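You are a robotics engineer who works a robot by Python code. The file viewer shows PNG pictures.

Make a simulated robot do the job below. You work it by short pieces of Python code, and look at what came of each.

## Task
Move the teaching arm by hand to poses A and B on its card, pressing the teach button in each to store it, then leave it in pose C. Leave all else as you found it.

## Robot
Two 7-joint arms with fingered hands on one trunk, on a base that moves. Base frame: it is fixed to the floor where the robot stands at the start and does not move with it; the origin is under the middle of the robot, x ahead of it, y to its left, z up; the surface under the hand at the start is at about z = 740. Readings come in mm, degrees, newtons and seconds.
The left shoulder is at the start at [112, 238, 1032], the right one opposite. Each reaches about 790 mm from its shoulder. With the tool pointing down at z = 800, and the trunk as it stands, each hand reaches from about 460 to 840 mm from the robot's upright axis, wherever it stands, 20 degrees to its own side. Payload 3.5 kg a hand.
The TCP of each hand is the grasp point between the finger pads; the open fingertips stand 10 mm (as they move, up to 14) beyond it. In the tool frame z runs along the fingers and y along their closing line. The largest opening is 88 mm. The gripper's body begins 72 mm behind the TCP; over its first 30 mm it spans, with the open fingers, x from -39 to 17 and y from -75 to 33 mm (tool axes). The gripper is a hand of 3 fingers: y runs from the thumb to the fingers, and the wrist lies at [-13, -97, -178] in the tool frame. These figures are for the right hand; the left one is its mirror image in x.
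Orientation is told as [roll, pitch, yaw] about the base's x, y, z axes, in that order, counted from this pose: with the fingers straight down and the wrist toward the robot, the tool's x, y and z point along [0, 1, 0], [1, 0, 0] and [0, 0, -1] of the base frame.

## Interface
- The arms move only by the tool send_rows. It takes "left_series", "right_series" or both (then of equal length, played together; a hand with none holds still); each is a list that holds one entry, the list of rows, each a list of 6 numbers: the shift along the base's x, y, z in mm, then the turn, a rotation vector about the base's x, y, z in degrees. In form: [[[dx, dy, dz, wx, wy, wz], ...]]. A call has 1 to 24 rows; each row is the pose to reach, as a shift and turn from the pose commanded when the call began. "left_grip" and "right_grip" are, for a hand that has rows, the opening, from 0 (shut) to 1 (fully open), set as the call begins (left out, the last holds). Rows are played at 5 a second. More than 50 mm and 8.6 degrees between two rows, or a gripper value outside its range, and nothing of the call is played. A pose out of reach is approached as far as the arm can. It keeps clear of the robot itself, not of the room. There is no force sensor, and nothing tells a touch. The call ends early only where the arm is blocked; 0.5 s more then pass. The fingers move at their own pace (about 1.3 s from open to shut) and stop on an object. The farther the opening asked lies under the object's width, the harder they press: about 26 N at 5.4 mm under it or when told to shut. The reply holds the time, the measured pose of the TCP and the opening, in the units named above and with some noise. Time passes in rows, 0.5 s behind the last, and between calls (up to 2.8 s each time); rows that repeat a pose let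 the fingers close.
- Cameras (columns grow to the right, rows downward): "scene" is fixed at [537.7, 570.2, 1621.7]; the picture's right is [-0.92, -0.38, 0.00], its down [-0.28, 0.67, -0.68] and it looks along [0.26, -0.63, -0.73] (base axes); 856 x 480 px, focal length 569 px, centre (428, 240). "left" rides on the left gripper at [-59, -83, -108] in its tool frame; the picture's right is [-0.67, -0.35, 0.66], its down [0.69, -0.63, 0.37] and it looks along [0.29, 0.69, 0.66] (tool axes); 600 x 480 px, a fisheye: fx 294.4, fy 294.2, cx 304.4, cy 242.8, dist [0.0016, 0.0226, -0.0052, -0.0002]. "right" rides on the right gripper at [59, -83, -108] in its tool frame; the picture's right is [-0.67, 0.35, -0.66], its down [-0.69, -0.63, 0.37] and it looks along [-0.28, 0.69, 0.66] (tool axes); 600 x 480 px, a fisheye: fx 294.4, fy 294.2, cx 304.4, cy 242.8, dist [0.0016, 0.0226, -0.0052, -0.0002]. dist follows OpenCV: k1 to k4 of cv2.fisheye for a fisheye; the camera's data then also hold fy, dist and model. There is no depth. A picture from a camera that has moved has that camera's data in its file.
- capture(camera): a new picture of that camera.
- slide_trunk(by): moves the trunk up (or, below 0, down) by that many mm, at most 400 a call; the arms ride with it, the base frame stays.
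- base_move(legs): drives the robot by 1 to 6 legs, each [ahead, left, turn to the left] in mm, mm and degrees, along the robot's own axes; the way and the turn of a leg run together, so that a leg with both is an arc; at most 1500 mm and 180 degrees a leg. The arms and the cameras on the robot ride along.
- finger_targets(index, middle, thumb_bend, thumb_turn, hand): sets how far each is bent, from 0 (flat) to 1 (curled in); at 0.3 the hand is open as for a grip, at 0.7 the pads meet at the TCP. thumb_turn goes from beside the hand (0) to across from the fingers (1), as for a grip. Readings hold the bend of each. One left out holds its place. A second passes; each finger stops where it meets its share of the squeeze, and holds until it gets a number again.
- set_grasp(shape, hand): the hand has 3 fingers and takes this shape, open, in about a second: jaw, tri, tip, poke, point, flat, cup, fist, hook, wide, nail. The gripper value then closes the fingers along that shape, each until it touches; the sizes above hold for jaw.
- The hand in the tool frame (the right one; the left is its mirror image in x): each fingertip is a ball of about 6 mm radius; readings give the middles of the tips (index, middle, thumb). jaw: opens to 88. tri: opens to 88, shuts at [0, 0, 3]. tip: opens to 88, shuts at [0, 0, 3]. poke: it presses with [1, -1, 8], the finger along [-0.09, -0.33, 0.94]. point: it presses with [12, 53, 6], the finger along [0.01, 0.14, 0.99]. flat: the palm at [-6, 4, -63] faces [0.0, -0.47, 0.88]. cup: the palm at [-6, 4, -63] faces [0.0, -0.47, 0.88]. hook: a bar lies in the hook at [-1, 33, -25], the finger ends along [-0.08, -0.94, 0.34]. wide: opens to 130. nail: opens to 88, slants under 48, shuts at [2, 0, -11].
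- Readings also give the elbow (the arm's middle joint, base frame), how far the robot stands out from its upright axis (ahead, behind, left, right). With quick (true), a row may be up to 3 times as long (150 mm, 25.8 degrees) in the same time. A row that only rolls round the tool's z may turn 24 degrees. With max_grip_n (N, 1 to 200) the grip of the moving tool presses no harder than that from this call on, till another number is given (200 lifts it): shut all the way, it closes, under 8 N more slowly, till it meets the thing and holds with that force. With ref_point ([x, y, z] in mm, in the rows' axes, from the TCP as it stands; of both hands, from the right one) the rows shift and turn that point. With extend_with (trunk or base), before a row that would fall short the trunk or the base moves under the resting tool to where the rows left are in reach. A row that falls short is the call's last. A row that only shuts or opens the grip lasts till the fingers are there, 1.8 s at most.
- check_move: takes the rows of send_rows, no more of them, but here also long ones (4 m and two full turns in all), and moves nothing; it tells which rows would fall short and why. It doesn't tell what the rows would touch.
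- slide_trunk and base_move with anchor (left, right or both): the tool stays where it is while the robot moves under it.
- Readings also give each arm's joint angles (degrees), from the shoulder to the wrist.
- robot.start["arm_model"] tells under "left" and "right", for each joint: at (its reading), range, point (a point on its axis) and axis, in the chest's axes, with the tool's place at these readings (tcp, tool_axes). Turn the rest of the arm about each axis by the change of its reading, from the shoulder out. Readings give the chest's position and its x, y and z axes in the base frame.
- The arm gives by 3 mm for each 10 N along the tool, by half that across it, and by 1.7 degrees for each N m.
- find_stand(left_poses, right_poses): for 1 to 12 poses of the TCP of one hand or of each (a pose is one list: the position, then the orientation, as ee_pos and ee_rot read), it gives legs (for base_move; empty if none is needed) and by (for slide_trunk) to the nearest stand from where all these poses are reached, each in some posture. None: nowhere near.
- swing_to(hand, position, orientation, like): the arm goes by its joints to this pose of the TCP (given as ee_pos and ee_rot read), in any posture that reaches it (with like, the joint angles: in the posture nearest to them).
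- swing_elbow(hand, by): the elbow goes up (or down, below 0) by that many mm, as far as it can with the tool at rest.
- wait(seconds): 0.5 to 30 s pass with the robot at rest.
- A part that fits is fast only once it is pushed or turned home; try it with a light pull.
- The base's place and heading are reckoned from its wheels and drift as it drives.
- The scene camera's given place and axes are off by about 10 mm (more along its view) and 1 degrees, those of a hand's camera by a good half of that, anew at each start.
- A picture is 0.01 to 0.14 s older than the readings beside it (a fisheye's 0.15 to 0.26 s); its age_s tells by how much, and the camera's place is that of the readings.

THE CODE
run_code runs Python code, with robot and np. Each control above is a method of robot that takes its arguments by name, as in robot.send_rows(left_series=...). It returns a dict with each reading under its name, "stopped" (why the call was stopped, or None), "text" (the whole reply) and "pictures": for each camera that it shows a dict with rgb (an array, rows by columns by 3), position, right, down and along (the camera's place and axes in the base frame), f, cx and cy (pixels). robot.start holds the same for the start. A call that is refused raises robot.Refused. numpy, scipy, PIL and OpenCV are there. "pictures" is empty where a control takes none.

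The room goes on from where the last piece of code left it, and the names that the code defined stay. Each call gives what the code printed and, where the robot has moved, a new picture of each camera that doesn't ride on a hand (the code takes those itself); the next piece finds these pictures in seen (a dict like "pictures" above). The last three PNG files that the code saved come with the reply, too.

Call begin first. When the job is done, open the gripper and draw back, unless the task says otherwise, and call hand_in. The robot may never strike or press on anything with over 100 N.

Request:
begin()

```text
The code runs in /workdir/runs/start0.
time: 0.0
left_ee_pos: [542.1, 145.5, 880.5]
left_ee_rot: [0.1, 0.0, 0.1]
left_grip_width: 87.4
left_shape: jaw
left_bend: [0.3, 0.3, 0.3, 0.97]
left_fingertips: [[-5.1, 49.0, 1.5], [9.3, 50.1, 2.4], [0.1, -49.5, 1.4]]
left_joint angles: [58.4, 28.5, -15.5, 121.1, 93.7, -158.6, 110.6]
left_elbow: [335.3, 324.1, 852.2]
right_ee_pos: [505.5, -280.2, 969.4]
right_ee_rot: [0.0, 0.1, -0.1]
right_grip_width: 87.4
right_shape: jaw
right_bend: [0.3, 0.3, 0.3, 0.97]
right_fingertips: [[4.9, 49.2, 1.5], [-8.9, 50.7, 2.8], [0.4, -50.1, 1.4]]
right_joint angles: [75.1, 93.5, -35.9, 126.9, -130.4, 94.6, -151.4]
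right_elbow: [226.0, -512.9, 1092.2]
trunk travel left (down, up): [-125.0, 330.0]
robot x, y, heading: [-1.6, -1.6, 0.0]
stands out: [606.0, 237.0, 395.0, 579.0]
chest position: [59.1, -1.8, 1039.2]
chest axes: [[0.9584, 0.0002, -0.2853], [0.0, 1.0, 0.0008], [0.2853, -0.0007, 0.9584]]
at 0 s; pictures: scene
```

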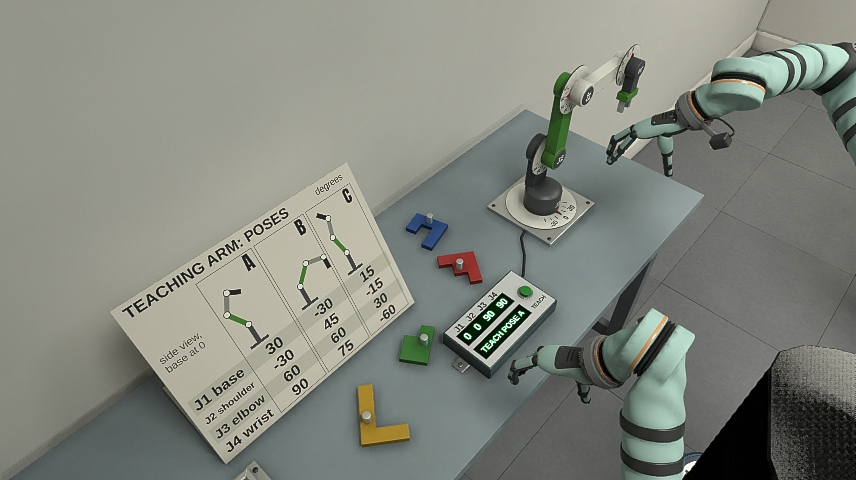

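```python
from PIL import Image
import cv2, json
print(robot.start.keys())
print(robot.start['arm_model'])
s=robot.start['pictures']['scene']
print({k:v for k,v in s.items() if k!='rgb'})
def save(p,name,box=None,k=1):
    im=Image.fromarray(p['rgb'] if isinstance(p,dict) else p)
    if box: im=im.crop(box)
    if k!=1: im=im.resize((int(im.width*k),int(im.height*k)),Image.LANCZOS)
    im.save(name)
save(s,'a.png',(470,20,700,260),4)
L=robot.capture(camera='left')['pictures']['left']
R=robot.capture(camera='right')['pictures']['right']
print({k:v for k,v in R.items() if k!='rgb'})
save(L,'l.png',k=1.5);save(R,'r.png',k=1.5)
```

```text
dict_keys(['stopped', 'text', 'time', 'left_ee_pos', 'left_ee_rot', 'left_grip_width', 'left_shape', 'left_bend', 'left_fingertips', 'left_joint angles', 'left_elbow', 'right_ee_pos', 'right_ee_rot', 'right_grip_width', 'right_shape', 'right_bend', 'right_fingertips', 'right_joint angles', 'right_elbow', 'trunk travel left (down, up)', 'robot x, y, heading', 'stands out', 'chest position', 'chest axes', 'pictures', 'arm_model'])
{'left': {'at': [58.41, 28.51, -15.46, 121.09, 93.67, -158.62, 110.61], 'range': [[-66.0, 170.0], [-23.0, 147.0], [-147.0, 147.0], [2.0, 144.0], [-164.0, 164.0], [-164.0, 164.0], [-172.0, 172.0]], 'point': [[35.6, 173.8, 0.2], [52.5, 238.4, 9.3], [128.1, 269.0, -29.5], [320.4, 326.4, -100.4], [352.5, 273.7, -27.0], [359.4, 159.1, 129.9], [403.8, 159.1, 97.4]], 'axis': [[0.001, -0.9556, -0.2948], [0.5205, -0.2512, 0.8161], [-0.837, -0.3388, 0.4296], [0.0237, -0.8069, -0.5903], [-0.0358, 0.5894, -0.8071], [-0.8826, 0.3047, -0.3581], [-0.8064, 0.0006, 0.5913]], 'slides': [False, False, False, False, False, False, False], 'tcp': [503.5, 146.3, -12.4], 'tool_axes': [[0.0001, 1.0, -0.0008], [0.9576, 0.0001, 0.2882], [0.2882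, -0.0008, -0.9576]]}, 'right': {'at': [75.07, 93.49, -35.91, 126.88, -130.37, 94.61, -151.37], 'range': [[-66.0, 170.0], [-23.0, 147.0], [-147.0, 147.0], [2.0, 144.0], [-164.0, 164.0], [-164.0, 164.0], [-172.0, 172.0]], 'point': [[35.5, -172.2, 0.4], [54.7, -235.2, 14.7], [75.2, -320.7, 35.5], [145.1, -510.9, 100.5], [206.3, -451.7, 144.7], [297.5, -291.5, 206.4], [341.8, -291.5, 173.8]], 'axis': [[-0.0014, -0.9551, 0.2962], [-0.2539, -0.2862, -0.9239], [0.2277, -0.9461, 0.2305], [-0.6126, 0.0448, 0.7892], [0.4688, 0.8245, 0.3171], [0.1581, 0.7594, -0.6311], [0.8064, -0.0008, -0.5914]], 'slides': [False, False, False, False, False, False, False], 'tcp': [441.5, -279.0, 64.0], 'tool_axes': [[0.0002, 1.0, -0.001], [0.9576, 0.0001, 0.2881], [0.2881, -0.001, -0.9576]]}}
{'position': array([ 537.7,  570.2, 1621.7]), 'right': array([-0.9236, -0.3834,  0.    ]), 'down': array([-0.2797,  0.6738, -0.6839]), 'along': array([ 0.2622, -0.6317, -0.7295]), 'f': 569.3, 'cx': 428.0, 'cy': 240.0, 'age_s': 0.094}
{'position': array([ 422.3, -221.6, 1078. ]), 'right': array([ 0.3493, -0.6701,  0.655 ]), 'down': array([-0.6301, -0.6854, -0.3651]), 'along': array([ 0.6936, -0.2852, -0.6615]), 'f': 294.4, 'cx': 304.4, 'cy': 242.8, 'fy': 294.2, 'dist': array([ 0.0016,  0.0226, -0.0052, -0.0002]), 'model': 'fisheye', 'age_s': 0.169}
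at 0 s; pictures: a.png, l.png, r.png
```

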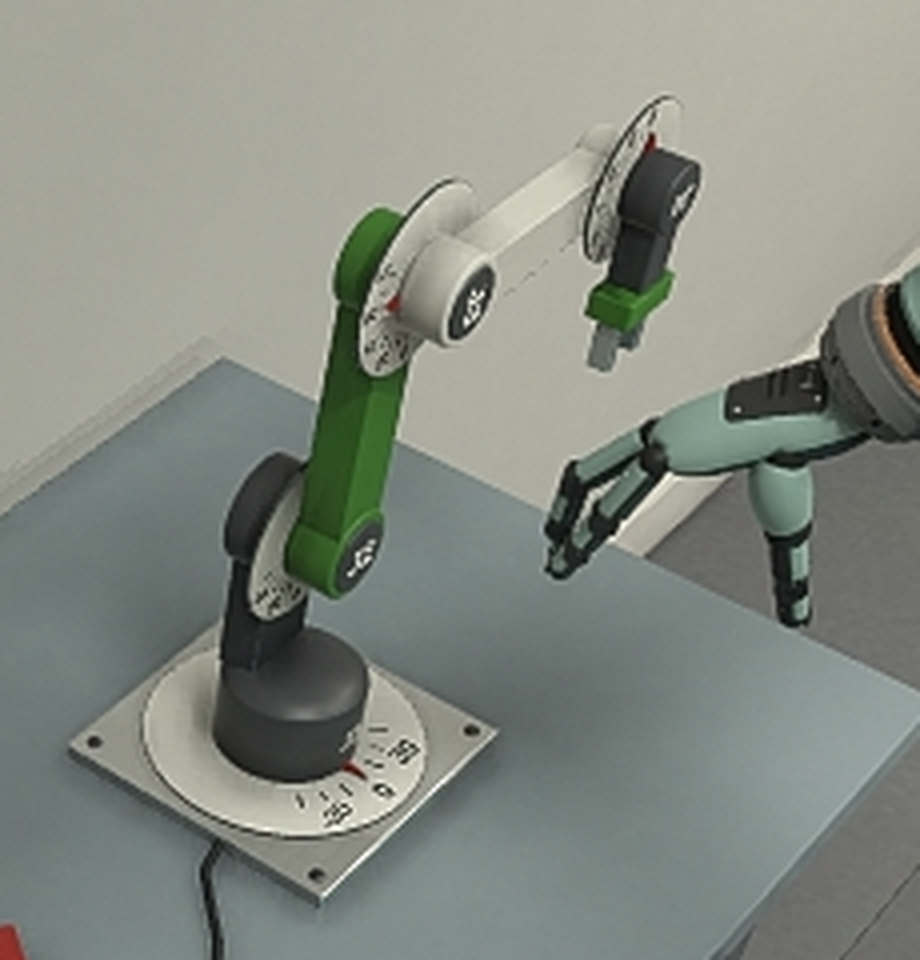

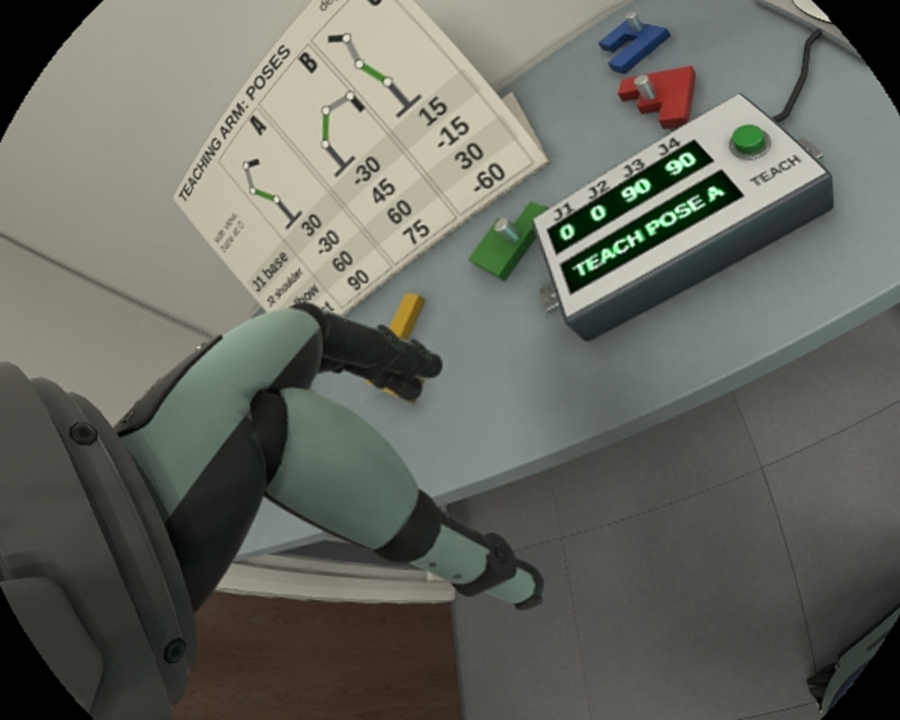

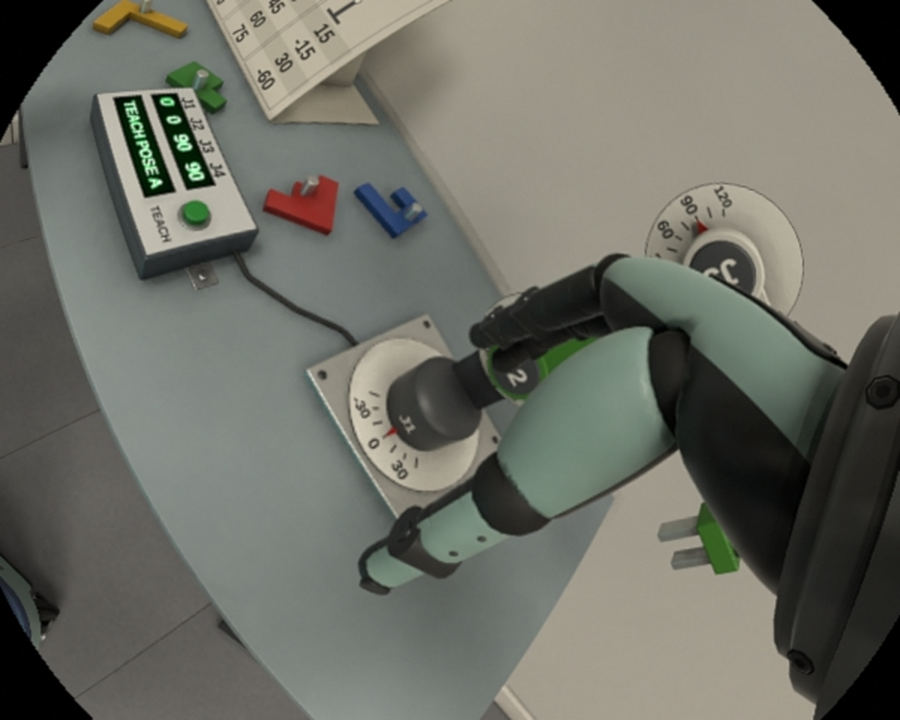

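```python
from scipy.spatial.transform import Rotation as Rot
np.set_printoptions(precision=1,suppress=True,linewidth=160)
def ray(p,u,v):
    if p.get('model')=='fisheye':
        K=np.array([[p['f'],0,p['cx']],[0,p['fy'],p['cy']],[0,0,1]])
        x=(u-p['cx'])/p['f']; y=(v-p['cy'])/p['fy']
        td=np.hypot(x,y); k=p['dist']; t=td
        for _ in range(20):
            f=t*(1+k[0]*t**2+k[1]*t**4+k[2]*t**6+k[3]*t**8)-td
            df=1+3*k[0]*t**2+5*k[1]*t**4+7*k[2]*t**6+9*k[3]*t**8
            t-=f/df
        c=np.array([np.sin(t)*x/max(td,1e-9),np.sin(t)*y/max(td,1e-9),np.cos(t)])
    else:
        c=np.array([(u-p['cx'])/p['f'],(v-p['cy'])/p['f'],1.0])
    d=c[0]*p['right']+c[1]*p['down']+c[2]*p['along']
    return np.array(p['position'],float),d/np.linalg.norm(d)
def proj(p,X):
    X=np.asarray(X,float)-p['position']
    x,y,z=X@p['right'],X@p['down'],X@p['along']
    if p.get('model')=='fisheye':
        r=np.hypot(x,y); t=np.arctan2(r,z); k=p['dist']
        td=t*(1+k[0]*t**2+k[1]*t**4+k[2]*t**6+k[3]*t**8)
        return np.array([p['cx']+p['f']*td*x/np.maximum(r,1e-9),p['cy']+p['fy']*td*y/np.maximum(r,1e-9)]).T
    return np.array([p['cx']+p['f']*x/z,p['cy']+p['f']*y/z]).T
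def tri(*obs):
    A=np.zeros((3,3));b=np.zeros(3);rs=[]
    for p,u,v in obs:
        o,d=ray(p,u,v);M=np.eye(3)-np.outer(d,d);A+=M;b+=M@o;rs.append((o,M))
    X=np.linalg.solve(A,b)
    return X,[round(float(np.linalg.norm(M@(X-o))),1) for o,M in rs]
def onz(p,u,v,z):
    o,d=ray(p,u,v);return o+d*(z-o[2])/d[2]
S0,L0,R0=s,L,R
def sc(u,v): return (S0,470+u/4-.375,20+v/4-.375)
def rr(u,v): return (R0,u/1.5,v/1.5)
def ll(u,v): return (L0,u/1.5,v/1.5)
print('J3 cap',tri(sc(475,305),rr(722,272)))
print('J2 cap',tri(sc(362,556),rr(516,373)))
print('screw near left',tri(sc(317,875),rr(322,375)))
print('screw far left',tri(sc(95,741),rr(426,323)))
print('pointer',tri(sc(362,776),rr(387,436)))
print('button',tri((S0,525,291),rr(196,212),ll(748,137)))
for n,q in dict(a=(95,741),b=(317,875),c=(472,731)).items(): print(n,onz(*sc(*q),748))
print('table corners',onz(S0,525,109,740),onz(S0,703,194,740),onz(S0,460,478,740))
save(s,'a.png',(100,150,430,470),3)
```

```text
J3 cap (array([ 611.4, -328.1, 1063.7]), [7.8, 7.8])
J2 cap (array([ 634. , -336.8,  914.4]), [5.0, 5.0])
screw near left (array([ 614.1, -252.9,  783.3]), [0.9, 0.9])
screw far left (array([ 746.8, -300.8,  782.6]), [3.8, 3.8])
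pointer (array([ 609.2, -323.8,  790.5]), [1.4, 1.4])
button (array([626.7, -82.2, 792.4]), [13.4, 4.9, 15.5])
a [ 758.1 -341.6  748. ]
b [ 618.  -288.5  748. ]
c [ 565.4 -430.5  748. ]
table corners [ 798.4 -742.9  740. ] [ 326.7 -569.3  740. ] [618.8 247.6 740. ]
at 0 s; pictures: a.png
```

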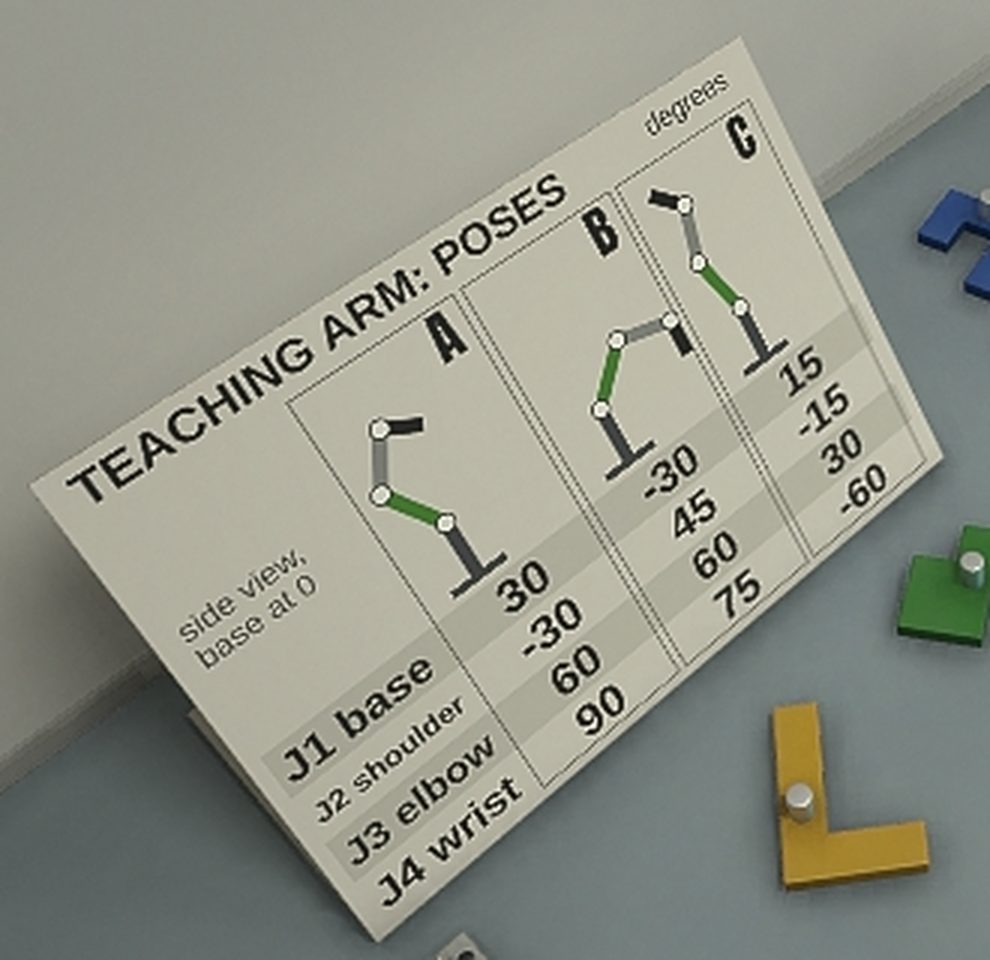

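```python
R00=np.array([[0,1,0],[1,0,0],[0,0,-1]],float).T
def RM(rpy): return Rot.from_euler('xyz',rpy,degrees=True).as_matrix()@R00
def RPY(M): return Rot.from_matrix(M@R00.T).as_euler('xyz',degrees=True)
last=dict(robot.start)
cmd={h:(np.array(last[h+'_ee_pos'],float),RM(last[h+'_ee_rot'])) for h in('left','right')}
def upd(r):
    global last
    for k,v in r.items():
        last[k]=v
    return r
def meas(h): return np.array(last[h+'_ee_pos'],float),RM(last[h+'_ee_rot'])
def sync(h): cmd[h]=meas(h)
def rows_for(h,poses):
    p0,M0=cmd[h]
    return [list(map(float,np.r_[p-p0,Rot.from_matrix(M@M0.T).as_rotvec(degrees=True)])) for p,M in poses]
def interp(a,b,step=30,ang=6):
    p0,M0=a;p1,M1=b
    rv=Rot.from_matrix(M1@M0.T).as_rotvec()
    n=max(1,int(np.ceil(max(np.linalg.norm(p1-p0)/step,np.degrees(np.linalg.norm(rv))/ang))))
    return [(p0+(p1-p0)*i/n,Rot.from_rotvec(rv*i/n).as_matrix()@M0) for i in range(1,n+1)]
def status(h):
    p,M=meas(h);pc,Mc=cmd[h]
    print(h,'t',last['time'],'pos',p,'rpy',np.array(last[h+'_ee_rot']),'err',p-pc,Rot.from_matrix(M@Mc.T).as_rotvec(degrees=True),'w',last[h+'_grip_width'],'q',np.array(last[h+'_joint angles']),'elb',np.array(last[h+'_elbow']))
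def play(h,poses,grip=None,quiet=False,**kw):
    for i in range(0,len(poses),24):
        ch=poses[i:i+24]
        a={h+'_series':[rows_for(h,ch)]}
        if grip is not None: a[h+'_grip']=grip
        r=upd(robot.send_rows(**a,**kw))
        cmd[h]=ch[-1]
        p,M=meas(h)
        bad=r['stopped'] or np.linalg.norm(p-ch[-1][0])>15
        if bad:
            print('STOP',r['stopped']);print(r['text']);status(h);sync(h);return False
    if not quiet: status(h)
    return True
def goto(h,p,M=None,step=30,ang=6,**kw):
    if M is None: M=cmd[h][1]
    M=np.asarray(M,float)
    if M.shape==(3,): M=RM(M)
    return play(h,interp(cmd[h],(np.array(p,float),M),step,ang),**kw)
def check(h,poses):
    r=robot.check_move(**{h+'_series':[rows_for(h,poses)]})
    return r
def cap(c):
    r=upd(robot.capture(camera=c));p=dict(r['pictures'][c])
    if c!='scene': p['tool']=meas(c)
    p['cam']=c;p['state']={k:v for k,v in r.items() if k not in('pictures','text')}
    return p
for P,o in [((430,-300,1000),(0,0,-40)),((420,-420,1020),(0,-10,-40)),((430,-200,1050),(0,-10,-55))]:
    r=check('right',interp(cmd['right'],(np.array(P,float),RM(o))))
    print(P,o,r['text'])
```

```text
(430, -300, 1000) (0, 0, -40) every row is in reach
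right fingertips at the last pose, as now bent (base frame): [[469.0, -327.0, 1000.0], [460.0, -339.0, 999.0], [390.0, -268.0, 1001.0]]
(420, -420, 1020) (0, -10, -40) every row is in reach
right fingertips at the last pose, as now bent (base frame): [[458.0, -447.0, 1029.0], [450.0, -458.0, 1028.0], [380.0, -388.0, 1013.0]]
(430, -200, 1050) (0, -10, -55) every row is in reach
right fingertips at the last pose, as now bent (base frame): [[460.0, -236.0, 1059.0], [449.0, -245.0, 1058.0], [400.0, -159.0, 1043.0]]
at 0 s; pictures: scene
```

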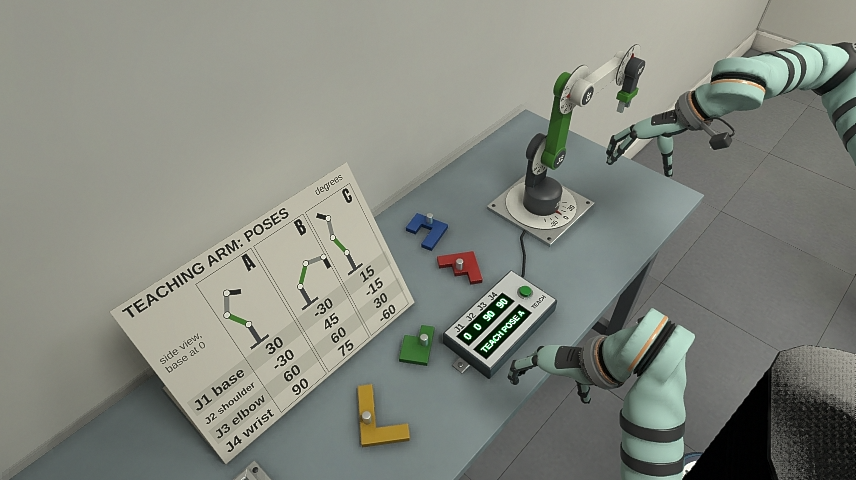

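```python
print('tip',tri(sc(603,362),rr(662,530)))
goto('right',(430,-260,1000),(0,0,-50))
R1=cap('right');S1=cap('scene');save(R1,'r1.png',k=1.5)
goto('right',(430,-200,1080),(0,-10,-62))
R2=cap('right');S2=cap('scene');save(R2,'r2.png',k=1.5)
```

```text
tip (array([ 554.5, -431.1,  982.7]), [9.8, 9.8])
right t 2.9 pos [ 428.7 -260.  1002.4] rpy [  0.    0.  -49.7] err [-1.3  0.   2.4] [-0.   0.   0.3] w 87.5 q [ 116.2   85.3  -67.8  136.8 -153.2  150.7 -120.7] elb [ 270.7 -465.6 1155.2]
right t 4.3 pos [ 426.9 -201.4 1080.7] rpy [ -0.2 -10.2 -62. ] err [-3.1 -1.4  0.7] [-0.3  0.1 -0. ] w 87.5 q [ 154.1   66.   -98.8  123.5 -144.8  157.9 -112.2] elb [ 279.  -370.8 1271.4]
at 4 s; pictures: scene, r1.png, r2.png
```

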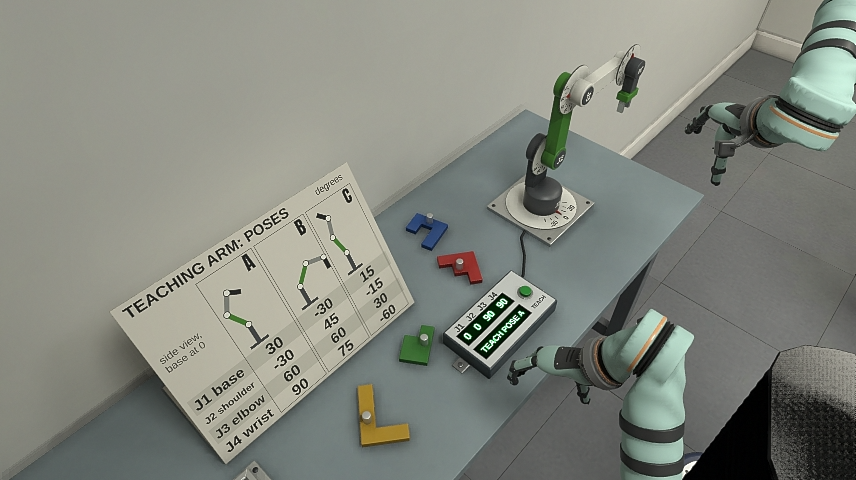

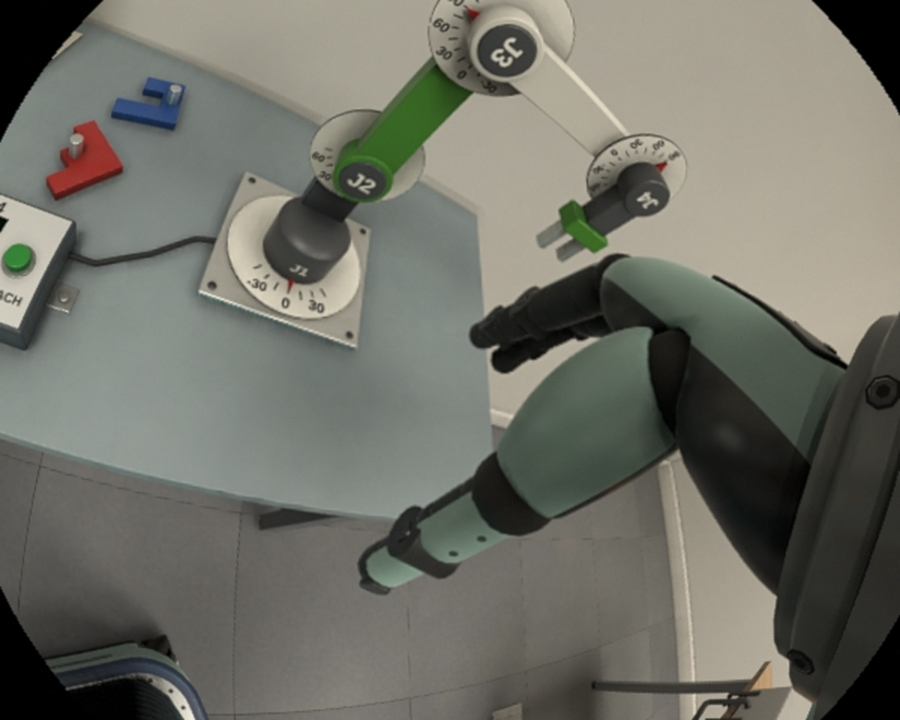

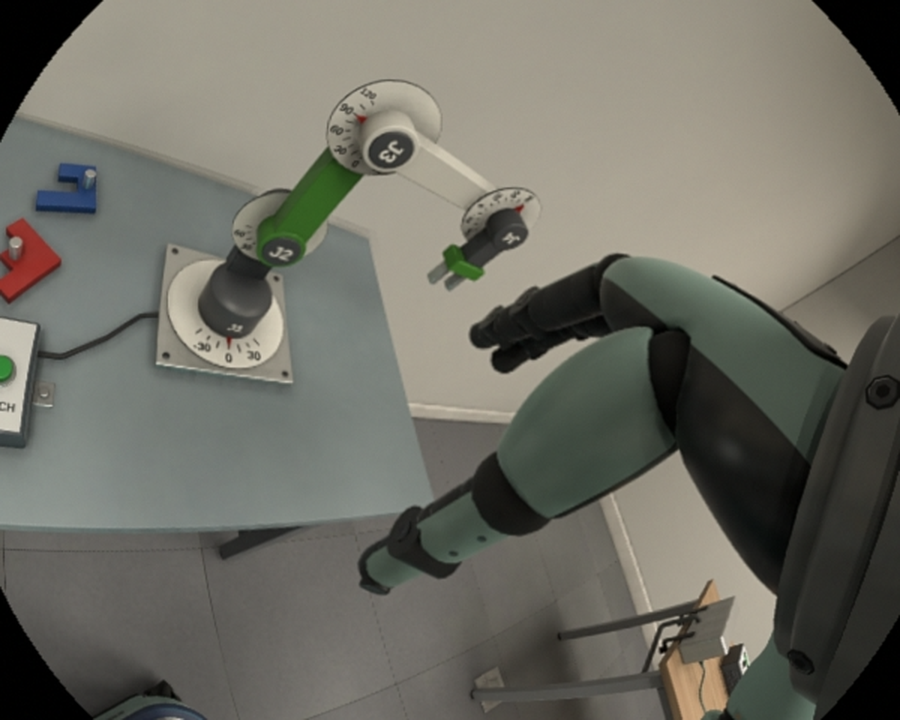

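```python
upd(robot.wait(seconds=0.7))
R2=cap('right')
save(R2,'r2.png',(90,40,380,270),4)
save(R1,'r1.png',(120,0,470,240),3.5)
def r1(u,v): return (R1,u/1.5,v/1.5)
def r2(u,v): return (R2,u/1.5,v/1.5)
print('J3',tri(rr(722,272),r1(505,50),r2(391,150)),tri(sc(475,305),r1(505,50),r2(391,150)))
print('J2',tri(rr(516,373),r1(363,183),r2(282,251)))
print('J4',tri(sc(683,200),r1(648,198),r2(511,238)))
print('s1',tri(rr(322,375),r1(212,286),r2(166,355)))
print('s2',tri(rr(426,323),r1(252,181),r2(175,251)))
print('s3',tri(sc(472,731),r1(349,335),r2(285,374)))
```

```text
J3 (array([ 625.2, -330.4, 1055.9]), [0.2, 0.8, 0.9]) (array([ 612.4, -321.2, 1064.9]), [10.6, 5.1, 6.3])
J2 (array([ 657.9, -348.3,  891.8]), [1.5, 1.6, 0.4])
J4 (array([ 546.3, -443. , 1064.5]), [13.2, 5.3, 7.9])
s1 (array([ 629.3, -256.2,  761. ]), [2.0, 1.9, 1.3])
s2 (array([ 761.4, -304.1,  765.9]), [1.7, 2.5, 1.1])
s3 (array([ 563.4, -364.2,  803.5]), [1.8, 3.0, 4.0])
at 5 s; pictures: scene, r2.png, r1.png
```

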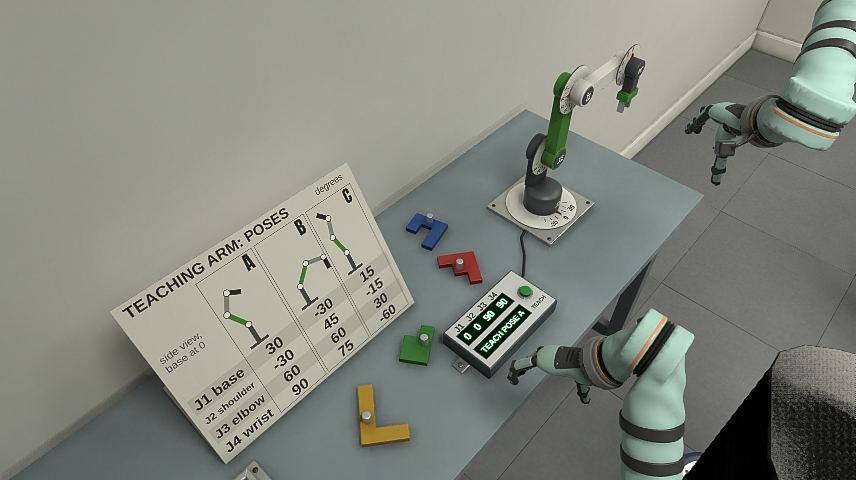

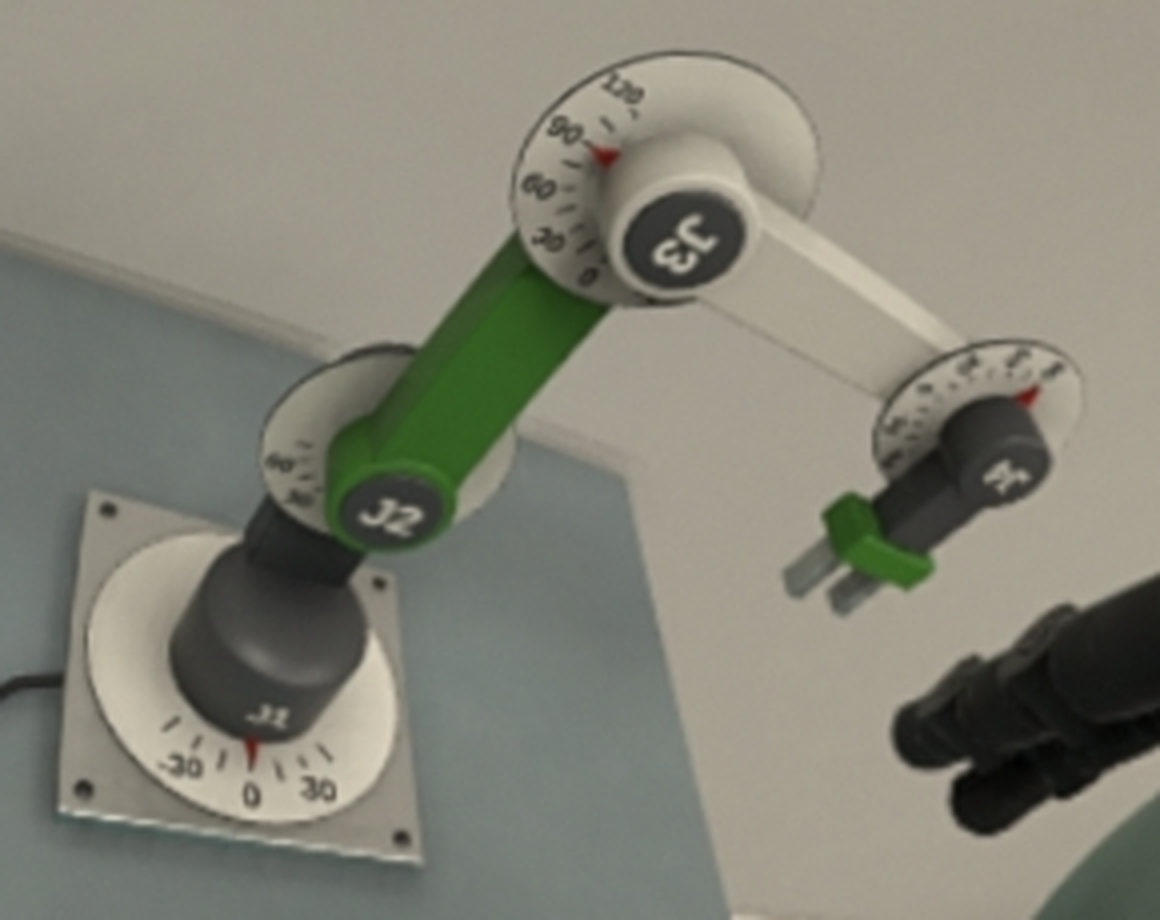

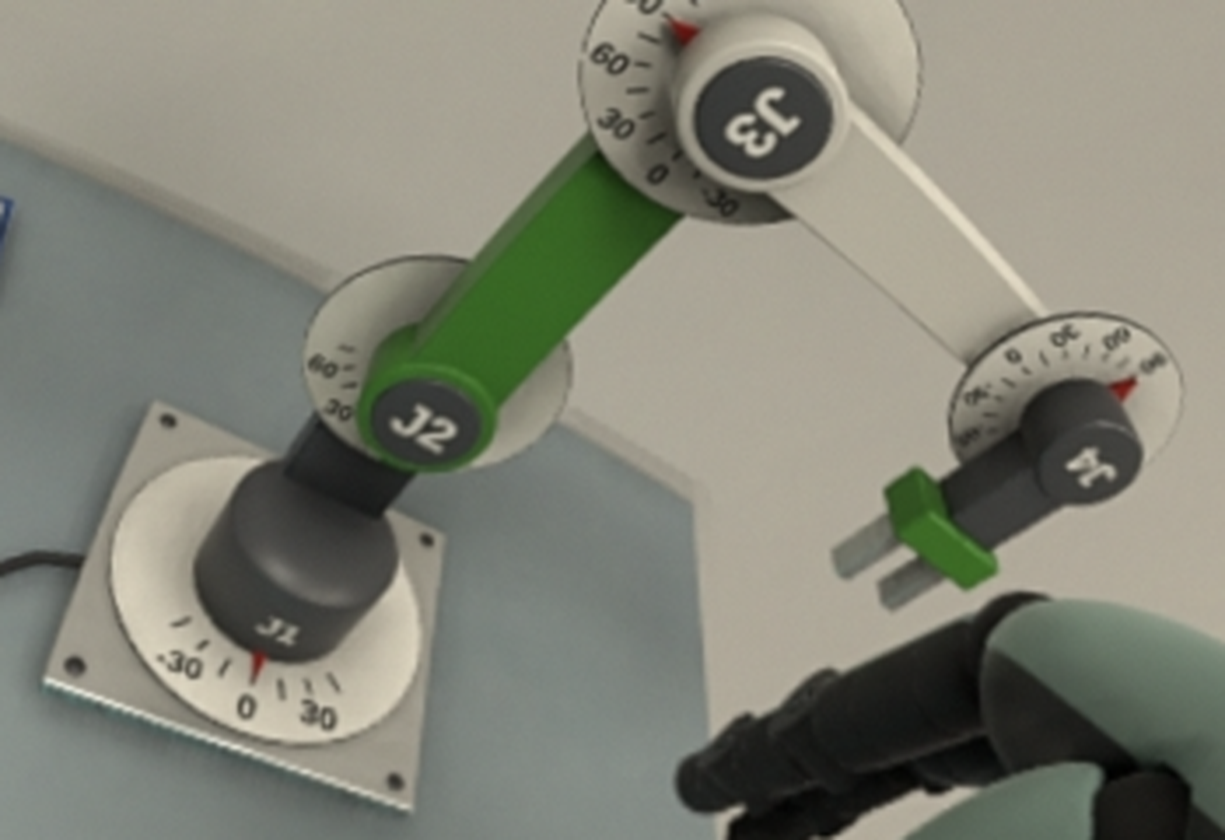

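```python
from scipy.optimize import least_squares
AM=robot.start['arm_model']
def rotm(ax,th):
    x,y,z=ax;K=np.array([[0,-z,y],[z,0,-x],[-y,x,0]])
    return np.eye(3)+np.sin(th)*K+(1-np.cos(th))*K@K
def fk(h,q,chest=None,full=False):
    m=AM[h];Rr=np.eye(3);t=np.zeros(3);P=[];A=[]
    for i in range(7):
        ax=np.array(m['axis'][i]);ax=ax/np.linalg.norm(ax);pt=np.array(m['point'][i])
        P.append(Rr@pt+t);A.append(Rr@ax)
        Ri=rotm(ax,np.radians(q[i]-m['at'][i]))
        t=Rr@(pt-Ri@pt)+t;Rr=Rr@Ri
    p=Rr@np.array(m['tcp'])+t;M=Rr@np.array(m['tool_axes']).T
    cp,cM=chest if chest is not None else (np.array(last['chest position']),np.array(last['chest axes']).T)
    if full: return cM@p+cp,cM@M,np.array(P)@cM.T+cp,np.array(A)@cM.T
    return cM@p+cp,cM@M
print(fk('right',last['right_joint angles'])[0],last['right_ee_pos'],last['chest position'])
def ik(h,p,M,q0,chest=None,it=60,mid=0.0):
    q=np.array(q0,float);rg=np.array(AM[h]['range'])
    for _ in range(it):
        pp,MM,P,A=fk(h,q,chest,True)
        e=np.r_[(p-pp)/200,Rot.from_matrix(M@MM.T).as_rotvec()]
        if np.linalg.norm(e)<1e-3 and _>3: break
        J=np.vstack([np.cross(A,pp-P).T/200,A.T])
        u=(q-rg.mean(1))/((rg[:,1]-rg[:,0])/2)
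        Jp=J.T@np.linalg.inv(J@J.T+0.003*np.eye(6))
        dq=Jp@e+(np.eye(7)-np.linalg.pinv(J)@J)@(-mid*u**5)
        dq*=min(1,0.4/max(1e-9,np.abs(dq).max()))
        q=np.clip(q+np.degrees(dq),rg[:,0]+3,rg[:,1]-3)
    return q,np.linalg.norm(e)
G=dict(C=np.array([672.,-355]),psi=-20.,z2=892.,L1=160.,L2=130.,off=65.)
def tframe(J,G=G):
    ps=np.radians(G['psi']+J[0]);a=np.array([np.cos(ps),np.sin(ps),0]);e=np.array([np.sin(ps),-np.cos(ps),0]);z=np.array([0,0,1.])
    d=lambda t:np.sin(np.radians(t))*e+np.cos(np.radians(t))*z
    p2=np.r_[G['C'],G['z2']];p3=p2+G['L1']*d(J[1]);p4=p3+G['L2']*d(J[1]+J[2])
    return a,e,d,p2,p3,p4
def gpose(J,db=-90,s=28,back=0,G=G):
    a,e,d,p2,p3,p4=tframe(J,G);ph=J[1]+J[2]+J[3]
    y=d(ph+db);M=np.c_[np.cross(y,a),y,a]
    return p4+s*d(ph)-(G['off']+back)*a,M
J0=np.array([0,0,90,90.]);JA=np.array([30,-30,60,90.]);JB=np.array([-30,45,60,75.]);JC=np.array([15,-15,30,-60.])
def fl(P): return [float(x) for x in np.r_[P[0],RPY(P[1])]]
poses=[gpose(J0),gpose(J0,back=70),gpose(JA),gpose(JA,back=70),gpose(JB),gpose(JB,back=70),gpose(JC,db=90),gpose(JC,db=90,back=70)]
for P in poses: print(np.array(fl(P)))
r=robot.find_stand(right_poses=[fl(P) for P in poses],left_poses=[[635,-85,790,0,0,-20]])
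print(r['text'])
```

```text
[ 422.2 -199.5 1083.3] [426.4, -201.1, 1081.0] [59.5, -0.4, 1038.3]
[ 566.5 -454.9 1024.    90.     0.  -110. ]
[ 500.7 -431.  1024.    90.     0.  -110. ]
[ 609.6 -375.4 1129.1   90.   -60.   -80. ]
[ 540.7 -387.6 1129.1   90.   -60.   -80. ]
[ 447.4 -458.6  943.5   90.     0.  -140. ]
[ 402.4 -405.   943.5   90.     0.  -140. ]
[ 609.6 -321.9 1191.9   90.   -45.   -95. ]
[ 539.9 -315.8 1191.9   90.   -45.   -95. ]
legs: [[0.0, 0.0, -15.0]]
by: 0.0
at 5 s; pictures: scene
```

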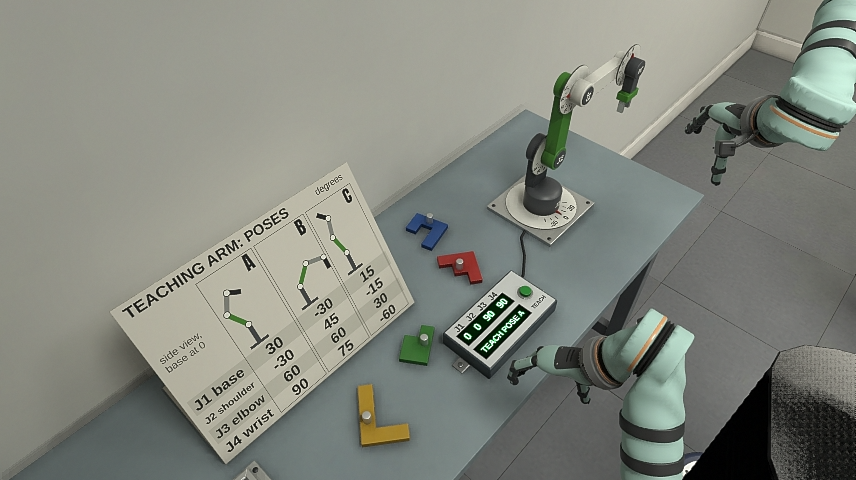

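```python
import time
ch0=(np.array(last['chest position']),np.array(last['chest axes']).T)
def chest_at(x,y,hd,dz=0):
    Rz=rotm([0,0,1],np.radians(hd));return Rz@ch0[0]+np.array([x,y,dz]),Rz@ch0[1]
def lin(a,b,n): return [a+(b-a)*i/n for i in range(1,n+1)]
def margin(h,q):
    rg=np.array(AM[h]['range']);return np.minimum(q-rg[:,0],rg[:,1]-q).min()
def track(h,path,q,chest):
    out=[];worst=0
    for P in path:
        q,e=ik(h,*P,q,chest,it=25,mid=0.15);out.append(q);worst=max(worst,e)
        if e>0.03: break
    return np.array(out),worst
rng=np.random.default_rng(0)
def sols(h,P,chest,n=14):
    rg=np.array(AM[h]['range']);res=[]
    for _ in range(n):
        q,e=ik(h,*P,rng.uniform(rg[:,0],rg[:,1]),chest,it=50,mid=0.15)
        if e<0.01 and not any(np.abs(q-x).max()<25 for x in res): res.append(q)
    return res
t=time.time()
for db in(-90,90):
  path=[gpose(J,db) for J in [J0]+lin(J0,JA,4)+lin(JA,JB,8)+lin(JB,JC,14)]
  for st in [(0,0,-15),(-100,0,-20),(-150,-50,-20),(-100,-100,-30),(-50,0,-40)]:
    ch=chest_at(*st)
    for q in sols('right',path[0],ch):
        Q,w=track('right',path,q,ch)
        print(db,st,q.round(),'n',len(Q),'margins',[int(margin('right',x)) for x in Q[::2]],'elb',fk('right',q,ch,True)[2][3])
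print(time.time()-t)
```

```text
-90 (0, 0, -15) [  62.   46.  -32.  109.   17. -125. -161.] n 13 margins [16, 7, 3, 10, 28, 5, 3] elb [ 223.2 -468.6  904.5]
-90 (0, 0, -15) [ 53.  16.  -5. 109. -20. -96. 159.] n 27 margins [18, 36, 37, 36, 33, 21, 8, 27, 24, 25, 31, 39, 24, 19] elb [ 231.7 -350.8  811.4]
-90 (0, 0, -15) [  84.   63.  -65.  110.   48. -136. -127.] n 13 margins [27, 19, 8, 13, 30, 5, 3] elb [ 227.  -503.7 1020.5]
-90 (0, 0, -15) [ 57. -13.  20. 109. 100.  63. -86.] n 27 margins [14, 36, 22, 36, 33, 30, 20, 27, 24, 25, 31, 22, 36, 39] elb [ 248.3 -208.6  812. ]
-90 (-100, 0, -20) [ 132.   30. -140.   73. -161.   89.   14.] n 2 margins [3] elb [ 196.5 -345.2 1169.6]
-90 (-100, 0, -20) [  89.   38.  -60.   74.   23. -108. -150.] n 19 margins [24, 13, 16, 14, 22, 24, 4, 14, 4, 3] elb [ 176.  -431.4  993.9]
-90 (-100, 0, -20) [ 71.   7.  -4.  73. -35. -79. 166.] n 13 margins [9, 34, 42, 38, 27, 16, 3] elb [ 179.  -317.1  876.7]
-90 (-100, 0, -20) [ 86.  36. -54.  74. 130. 107. -42.] n 27 margins [36, 35, 48, 41, 49, 48, 31, 44, 53, 53, 43, 49, 51, 50] elb [ 175.4 -427.   978.1]
-90 (-100, 0, -20) [ 76. -14.  28.  73.  84.  54. -60.] n 27 margins [11, 24, 39, 33, 27, 21, 14, 26, 40, 53, 35, 39, 46, 50] elb [ 187.3 -223.3  884.6]
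-90 (-100, 0, -20) [ 80. -20.  41.  73. -80. -44. 145.] n 13 margins [4, 17, 36, 20, 12, 7, 3] elb [ 190.8 -192.8  901.8]
-90 (-100, 0, -20) [132. -20. 140.  73. -70.  27.  43.] n 1 margins [3] elb [ 208.6 -141.3 1090.6]
-90 (-150, -50, -20) [ 124.   21. -130.   52. -161.   89.    1.] n 3 margins [7, 3] elb [ 172.1 -360.8 1118.4]
-90 (-150, -50, -20) [ 84.  -9.  18.  52. -67. -66. 169.] n 12 margins [3, 23, 20, 27, 20, 7] elb [ 159.  -287.2  924.6]
-90 (-150, -50, -20) [ 92. -20.  52.  52.  51.  49. -38.] n 27 margins [3, 10, 28, 17, 12, 9, 7, 16, 27, 37, 33, 34, 39, 11] elb [ 159.9 -236.1  950.4]
-90 (-150, -50, -20) [ 103.   26.  -78.   53.   33. -102. -143.] n 19 margins [29, 15, 18, 11, 19, 30, 3, 13, 6, 3] elb [ 167.  -410.4 1035.4]
-90 (-150, -50, -20) [ 83.   1.  -3.  52.  92.  78. -47.] n 27 margins [24, 32, 40, 35, 30, 24, 16, 25, 37, 50, 38, 37, 39, 11] elb [ 159.6 -328.9  925.1]
-90 (-100, -100, -30) [103.  11. -70.  54. 137. 110. -35.] n 27 margins [32, 37, 42, 38, 35, 29, 13, 22, 36, 50, 35, 27, 40, 27] elb [ 178.  -436.4 1016.1]
-90 (-100, -100, -30) [ 131.    5. -132.   53. -153.   92.    3.] n 3 margins [13, 3] elb [ 179.3 -372.2 1128.1]
-90 (-50, 0, -40) [ 82. -20.   7.  55. -60. -62. 164.] n 12 margins [3, 16, 10, 17, 11, 5] elb [ 164.5 -266.   914.6]
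-90 (-50, 0, -40) [ 82. -20.   7.  55.  86.  62. -49.] n 27 margins [5, 17, 27, 20, 18, 15, 9, 21, 35, 48, 56, 44, 34, 17] elb [ 164.5 -265.6  914.7]
-90 (-50, 0, -40) [ 136.    2. -143.   56. -143.   75.   16.] n 3 margins [7, 3] elb [ 176.9 -300.5 1142.5]
90 (0, 0, -15) [ 54.  86. -34. 108.  24.  -4. -22.] n 12 margins [36, 31, 29, 36, 28, 7] elb [  88.3 -557.9 1029.3]
90 (0, 0, -15) [117.  -7. 113. 109. 123. 142. -60.] n 27 margins [16, 12, 18, 21, 20, 15, 4, 6, 5, 3, 3, 5, 15, 30] elb [ 351.9 -199.  1058.2]
90 (0, 0, -15) [ 58.  88. -40. 108. -20.  -4.  23.] n 12 margins [35, 50, 47, 52, 37, 7] elb [  88.3 -557.8 1042.7]
90 (0, 0, -15) [  97.   95.  -89.  109.  103.   18. -102.] n 27 margins [34, 11, 23, 30, 17, 19, 4, 8, 19, 30, 38, 41, 30, 12] elb [  95.7 -548.4 1109.9]
90 (0, 0, -15) [ 51.  83. -28. 108.  54.  -7. -53.] n 27 margins [36, 18, 23, 30, 17, 19, 4, 8, 19, 30, 38, 41, 30, 12] elb [  88.9 -557.2 1014.3]
90 (0, 0, -15) [  51.   21.   28.  108. -145.   81.   41.] n 12 margins [22, 38, 45, 47, 40, 15] elb [ 211.4 -388.8  814.5]
90 (0, 0, -15) [  61.   89.  -44.  108.  140.    5. -140.] n 27 margins [34, 38, 40, 49, 39, 21, 6, 11, 21, 31, 35, 32, 25, 9] elb [  88.4 -557.5 1049.8]
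90 (-100, 0, -20) [  66.   42.  -14.   78. -111.   36.   56.] n 12 margins [54, 52, 40, 50, 58, 12] elb [ 105.1 -475.7  917.3]
90 (-100, 0, -20) [ 100.   67.  -87.   79. -100.  -13.  117.] n 4 margins [55, 3] elb [  84.5 -518.1 1082.7]
90 (-100, 0, -20) [  69.   13.   25.   78. -147.   71.   28.] n 12 margins [21, 37, 40, 47, 42, 13] elb [ 163.5 -361.4  874.9]
90 (-100, 0, -20) [103.  67. -90.  79.  76.  15. -72.] n 27 margins [58, 21, 24, 32, 33, 38, 28, 33, 34, 37, 39, 34, 19, 10] elb [  85.6 -516.4 1089.5]
90 (-100, 0, -20) [ 81.  62. -53.  79. -63.   8.  53.] n 12 margins [65, 52, 40, 50, 68, 9] elb [  82.2 -520.8 1011.7]
90 (-100, 0, -20) [ 106.  -10.   95.   79.   41. -102. -141.] n 27 margins [13, 28, 15, 31, 29, 20, 12, 32, 45, 40, 37, 20, 8, 4] elb [ 230.9 -233.5 1005.6]
90 (-100, 0, -20) [  65.   33.   -2.   78.   83.  -47. -106.] n 27 margins [56, 43, 24, 41, 65, 45, 30, 35, 47, 52, 46, 26, 12, 6] elb [ 120.  -446.5  893.6]
90 (-100, 0, -20) [  84.   -4.   58.   79.   59.  -91. -124.] n 27 margins [20, 36, 21, 37, 41, 33, 19, 34, 47, 41, 40, 21, 9, 4] elb [ 206.5 -278.   917.6]
90 (-150, -50, -20) [ 93.  54. -68.  69.  -0.   1.  -2.] n 5 margins [67, 35, 18] elb [  83.3 -535.3 1037.3]
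90 (-150, -50, -20) [ 93.  53. -67.  69. -28.   2.  25.] n 5 margins [67, 35, 18] elb [  83.3 -535.2 1034.6]
90 (-150, -50, -20) [ 107.  -12.   95.   70.   33.  -86. -149.] n 5 margins [10, 22, 8] elb [ 179.9 -267.8 1011.7]
90 (-150, -50, -20) [  91.   53.  -65.   69.  125.   -2. -127.] n 5 margins [46, 32, 12] elb [  83.3 -535.  1030.2]
90 (-150, -50, -20) [ 89.  52. -60.  69. -79.   5.  70.] n 5 margins [67, 35, 18] elb [  83.6 -533.9 1019.3]
90 (-150, -50, -20) [126.  -4. 132.  69. 143.  85. -40.] n 5 margins [17, 29, 3] elb [ 179.2 -276.  1098.4]
90 (-150, -50, -20) [ 94.  54. -70.  69.  38.   2. -39.] n 5 margins [67, 23, 18] elb [  83.3 -535.4 1040.9]
90 (-150, -50, -20) [  75.    9.   20.   68. -146.   60.   31.] n 5 margins [22, 34, 18] elb [ 134.5 -389.9  896. ]
90 (-100, -100, -30) [  73.    0.    5.   76.   60.  -55. -107.] n 27 margins [25, 35, 19, 37, 43, 41, 26, 38, 43, 44, 39, 23, 6, 3] elb [ 131.5 -432.   879.5]
90 (-100, -100, -30) [ 97.  42. -70.  77.   2.  -9.   1.] n 27 margins [65, 39, 23, 39, 29, 24, 33, 35, 32, 32, 34, 28, 10, 3] elb [  95.  -580.1 1036.5]
90 (-100, -100, -30) [101.  43. -77.  77. -19. -10.  27.] n 27 margins [66, 48, 23, 44, 30, 15, 34, 29, 31, 32, 34, 28, 10, 3] elb [  95.4 -579.7 1053.5]
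90 (-100, -100, -30) [ 108.   44.  -89.   77.  131.   15. -126.] n 27 margins [37, 41, 18, 44, 62, 46, 35, 38, 52, 54, 43, 26, 8, 3] elb [  97.4 -574.4 1085.1]
90 (-100, -100, -30) [  87.   37.  -52.   76. -138.   16.  113.] n 11 margins [29, 48, 23, 44, 55, 3] elb [  96.8 -570.6  984.9]
90 (-50, 0, -40) [  80.   17.  -17.   63. -110.   41.   40.] n 4 margins [40, 22] elb [ 105.3 -434.8  927.4]
90 (-50, 0, -40) [ 122.   36. -118.   64.  -82.  -34.  134.] n 3 margins [33, 3] elb [  97.1 -459.5 1134. ]
90 (-50, 0, -40) [130. -15. 138.  64. 139.  89. -41.] n 4 margins [6, 21] elb [ 190.9 -265.6 1096.7]
90 (-50, 0, -40) [  79.   -0.   12.   63. -138.   61.   26.] n 4 margins [26, 22] elb [ 136.6 -369.6  908.3]
90 (-50, 0, -40) [ 93.  35. -59.  64. -46.  14.  28.] n 4 margins [58, 23] elb [  80.2 -488.6 1009.6]
90 (-50, 0, -40) [107.  39. -87.  64.  44.  15. -42.] n 4 margins [60, 23] elb [  81.1 -488.9 1072. ]
5.193947792053223
at 5 s; pictures: none, as the robot has not moved
```

```python
sync('left')
Lhome=cmd['left']
for P,o in [((350,450,950),(0,0,100)),((250,520,950),(0,0,120)),((150,600,950),(0,0,140))]:
    r=check('left',interp(cmd['left'],(np.array(P,float),RM(o)),50,8.5))
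    print(P,o,r['text'])
```

```text
(350, 450, 950) (0, 0, 100) left hand would fall short: row 9, 10, 11, 12 (row 9: joint 3, 7 at its end (1 is at the shoulder); short by 8.0 mm and 2.0 degrees; another posture of the arm reaches the last pose; with extend_with the robot looks for a place from which the rows are in reach)
left fingertips at the last pose, as now bent (base frame): [[345.0, 499.0, 950.0], [331.0, 497.0, 949.0], [357.0, 400.0, 951.0]]
(250, 520, 950) (0, 0, 120) left hand would fall short: row 7, 8, 9, 10, 11, 12, 13, 14, 15 (row 7: joint 4, 7 at its end (1 is at the shoulder); short by 22.0 mm and 5.0 degrees; another posture of the arm reaches the last pose; with extend_with the robot looks for a place from which the rows are in reach)
left fingertips at the last pose, as now bent (base frame): [[228.0, 564.0, 950.0], [215.0, 558.0, 949.0], [273.0, 476.0, 951.0]]
(150, 600, 950) (0, 0, 140) left hand would fall short: row 6, 7, 8, 9, 10, 11, 12, 13, 14, 15, 16, 17 (row 6: joint 4, 7 at its end (1 is at the shoulder); short by 36.0 mm and 8.0 degrees; another posture of the arm reaches the last pose; with extend_with the robot looks for a place from which the rows are in reach)
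left fingertips at the last pose, as now bent (base frame): [[114.0, 635.0, 950.0], [104.0, 625.0, 949.0], [186.0, 567.0, 951.0]]
at 5 s; pictures: scene
```

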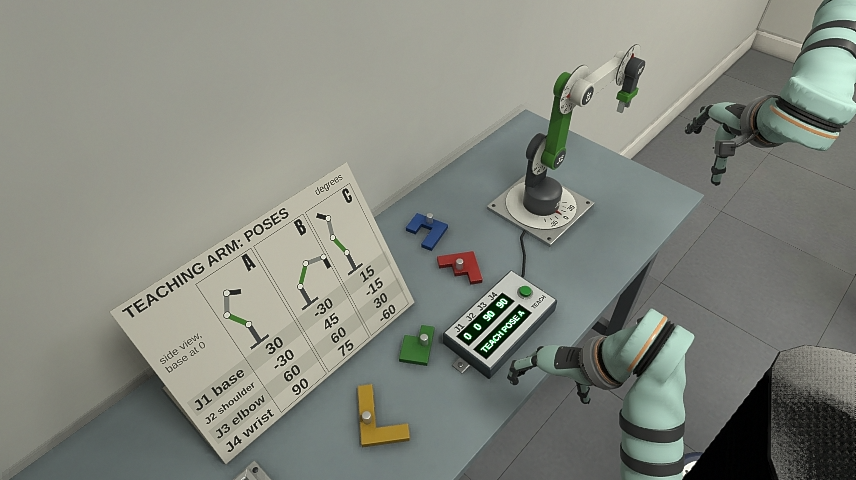

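```python
for h,P,o in [('left',(400,450,920),(0,50,0)),('left',(400,450,920),(0,60,-20)),('left',(400,420,900),(0,50,-40)),('left',(420,420,900),(0,40,-70)),('right',(350,-520,950),(0,30,-60)),('right',(300,-600,950),(0,0,-120)),('right',(380,-520,950),(0,60,0))]:
    r=check(h,interp(cmd[h],(np.array(P,float),RM(o)),50,8.5))
    print(h,P,o,r['text'].split('\n')[0])
```

```text
left (400, 450, 920) (0, 50, 0) every row is in reach
left (400, 450, 920) (0, 60, -20) every row is in reach
left (400, 420, 900) (0, 50, -40) every row is in reach
left (420, 420, 900) (0, 40, -70) every row is in reach
right (350, -520, 950) (0, 30, -60) every row is in reach
right (300, -600, 950) (0, 0, -120) right hand would fall short: row 4, 5, 6, 7, 8, 9 (row 4: joint 1, 6 at its end (1 is at the shoulder); short by 23.0 mm and 3.0 degrees; another posture of the arm reaches the last pose; with extend_with the robot looks for a place from which the rows are in reach)
right (380, -520, 950) (0, 60, 0) right hand would fall short: row 7, 8, 9, 10, 11 (row 7: joint 7 at its end (1 is at the shoulder); short by 9.0 mm and 2.0 degrees; another posture of the arm reaches the last pose; with extend_with the robot looks for a place from which the rows are in reach)
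at 5 s; pictures: scene
```

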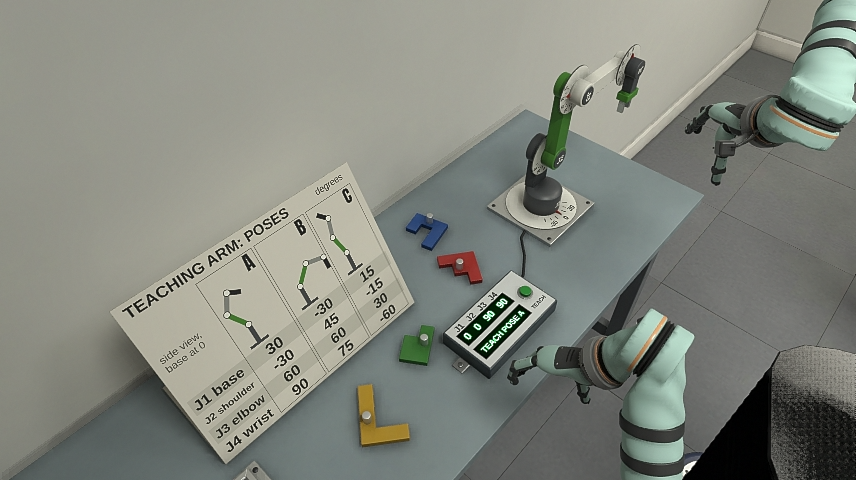

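```python
goto('left',(400,420,920),(0,55,-40),step=40,ang=7)
upd(robot.wait(seconds=0.5))
p=cap('left');save(p,'l.png',k=1.5)
print(proj(p,[[-340,0,0],[-340,250,0],[0,0,0]])*1.5)
```

```text
left t 8.2 pos [397.9 419.  923.5] rpy [ -0.1  55.  -39.9] err [-2.1 -1.   3.5] [-0.   0.   0.2] w 87.4 q [  74.    94.6  -48.3  109.3  155.9 -143.3   52. ] elb [ 223.4  514.7 1089.3]
[[779.3 132.6]
 [774.  224.5]
 [664.3 104.7]]
at 9 s; pictures: scene, l.png
```

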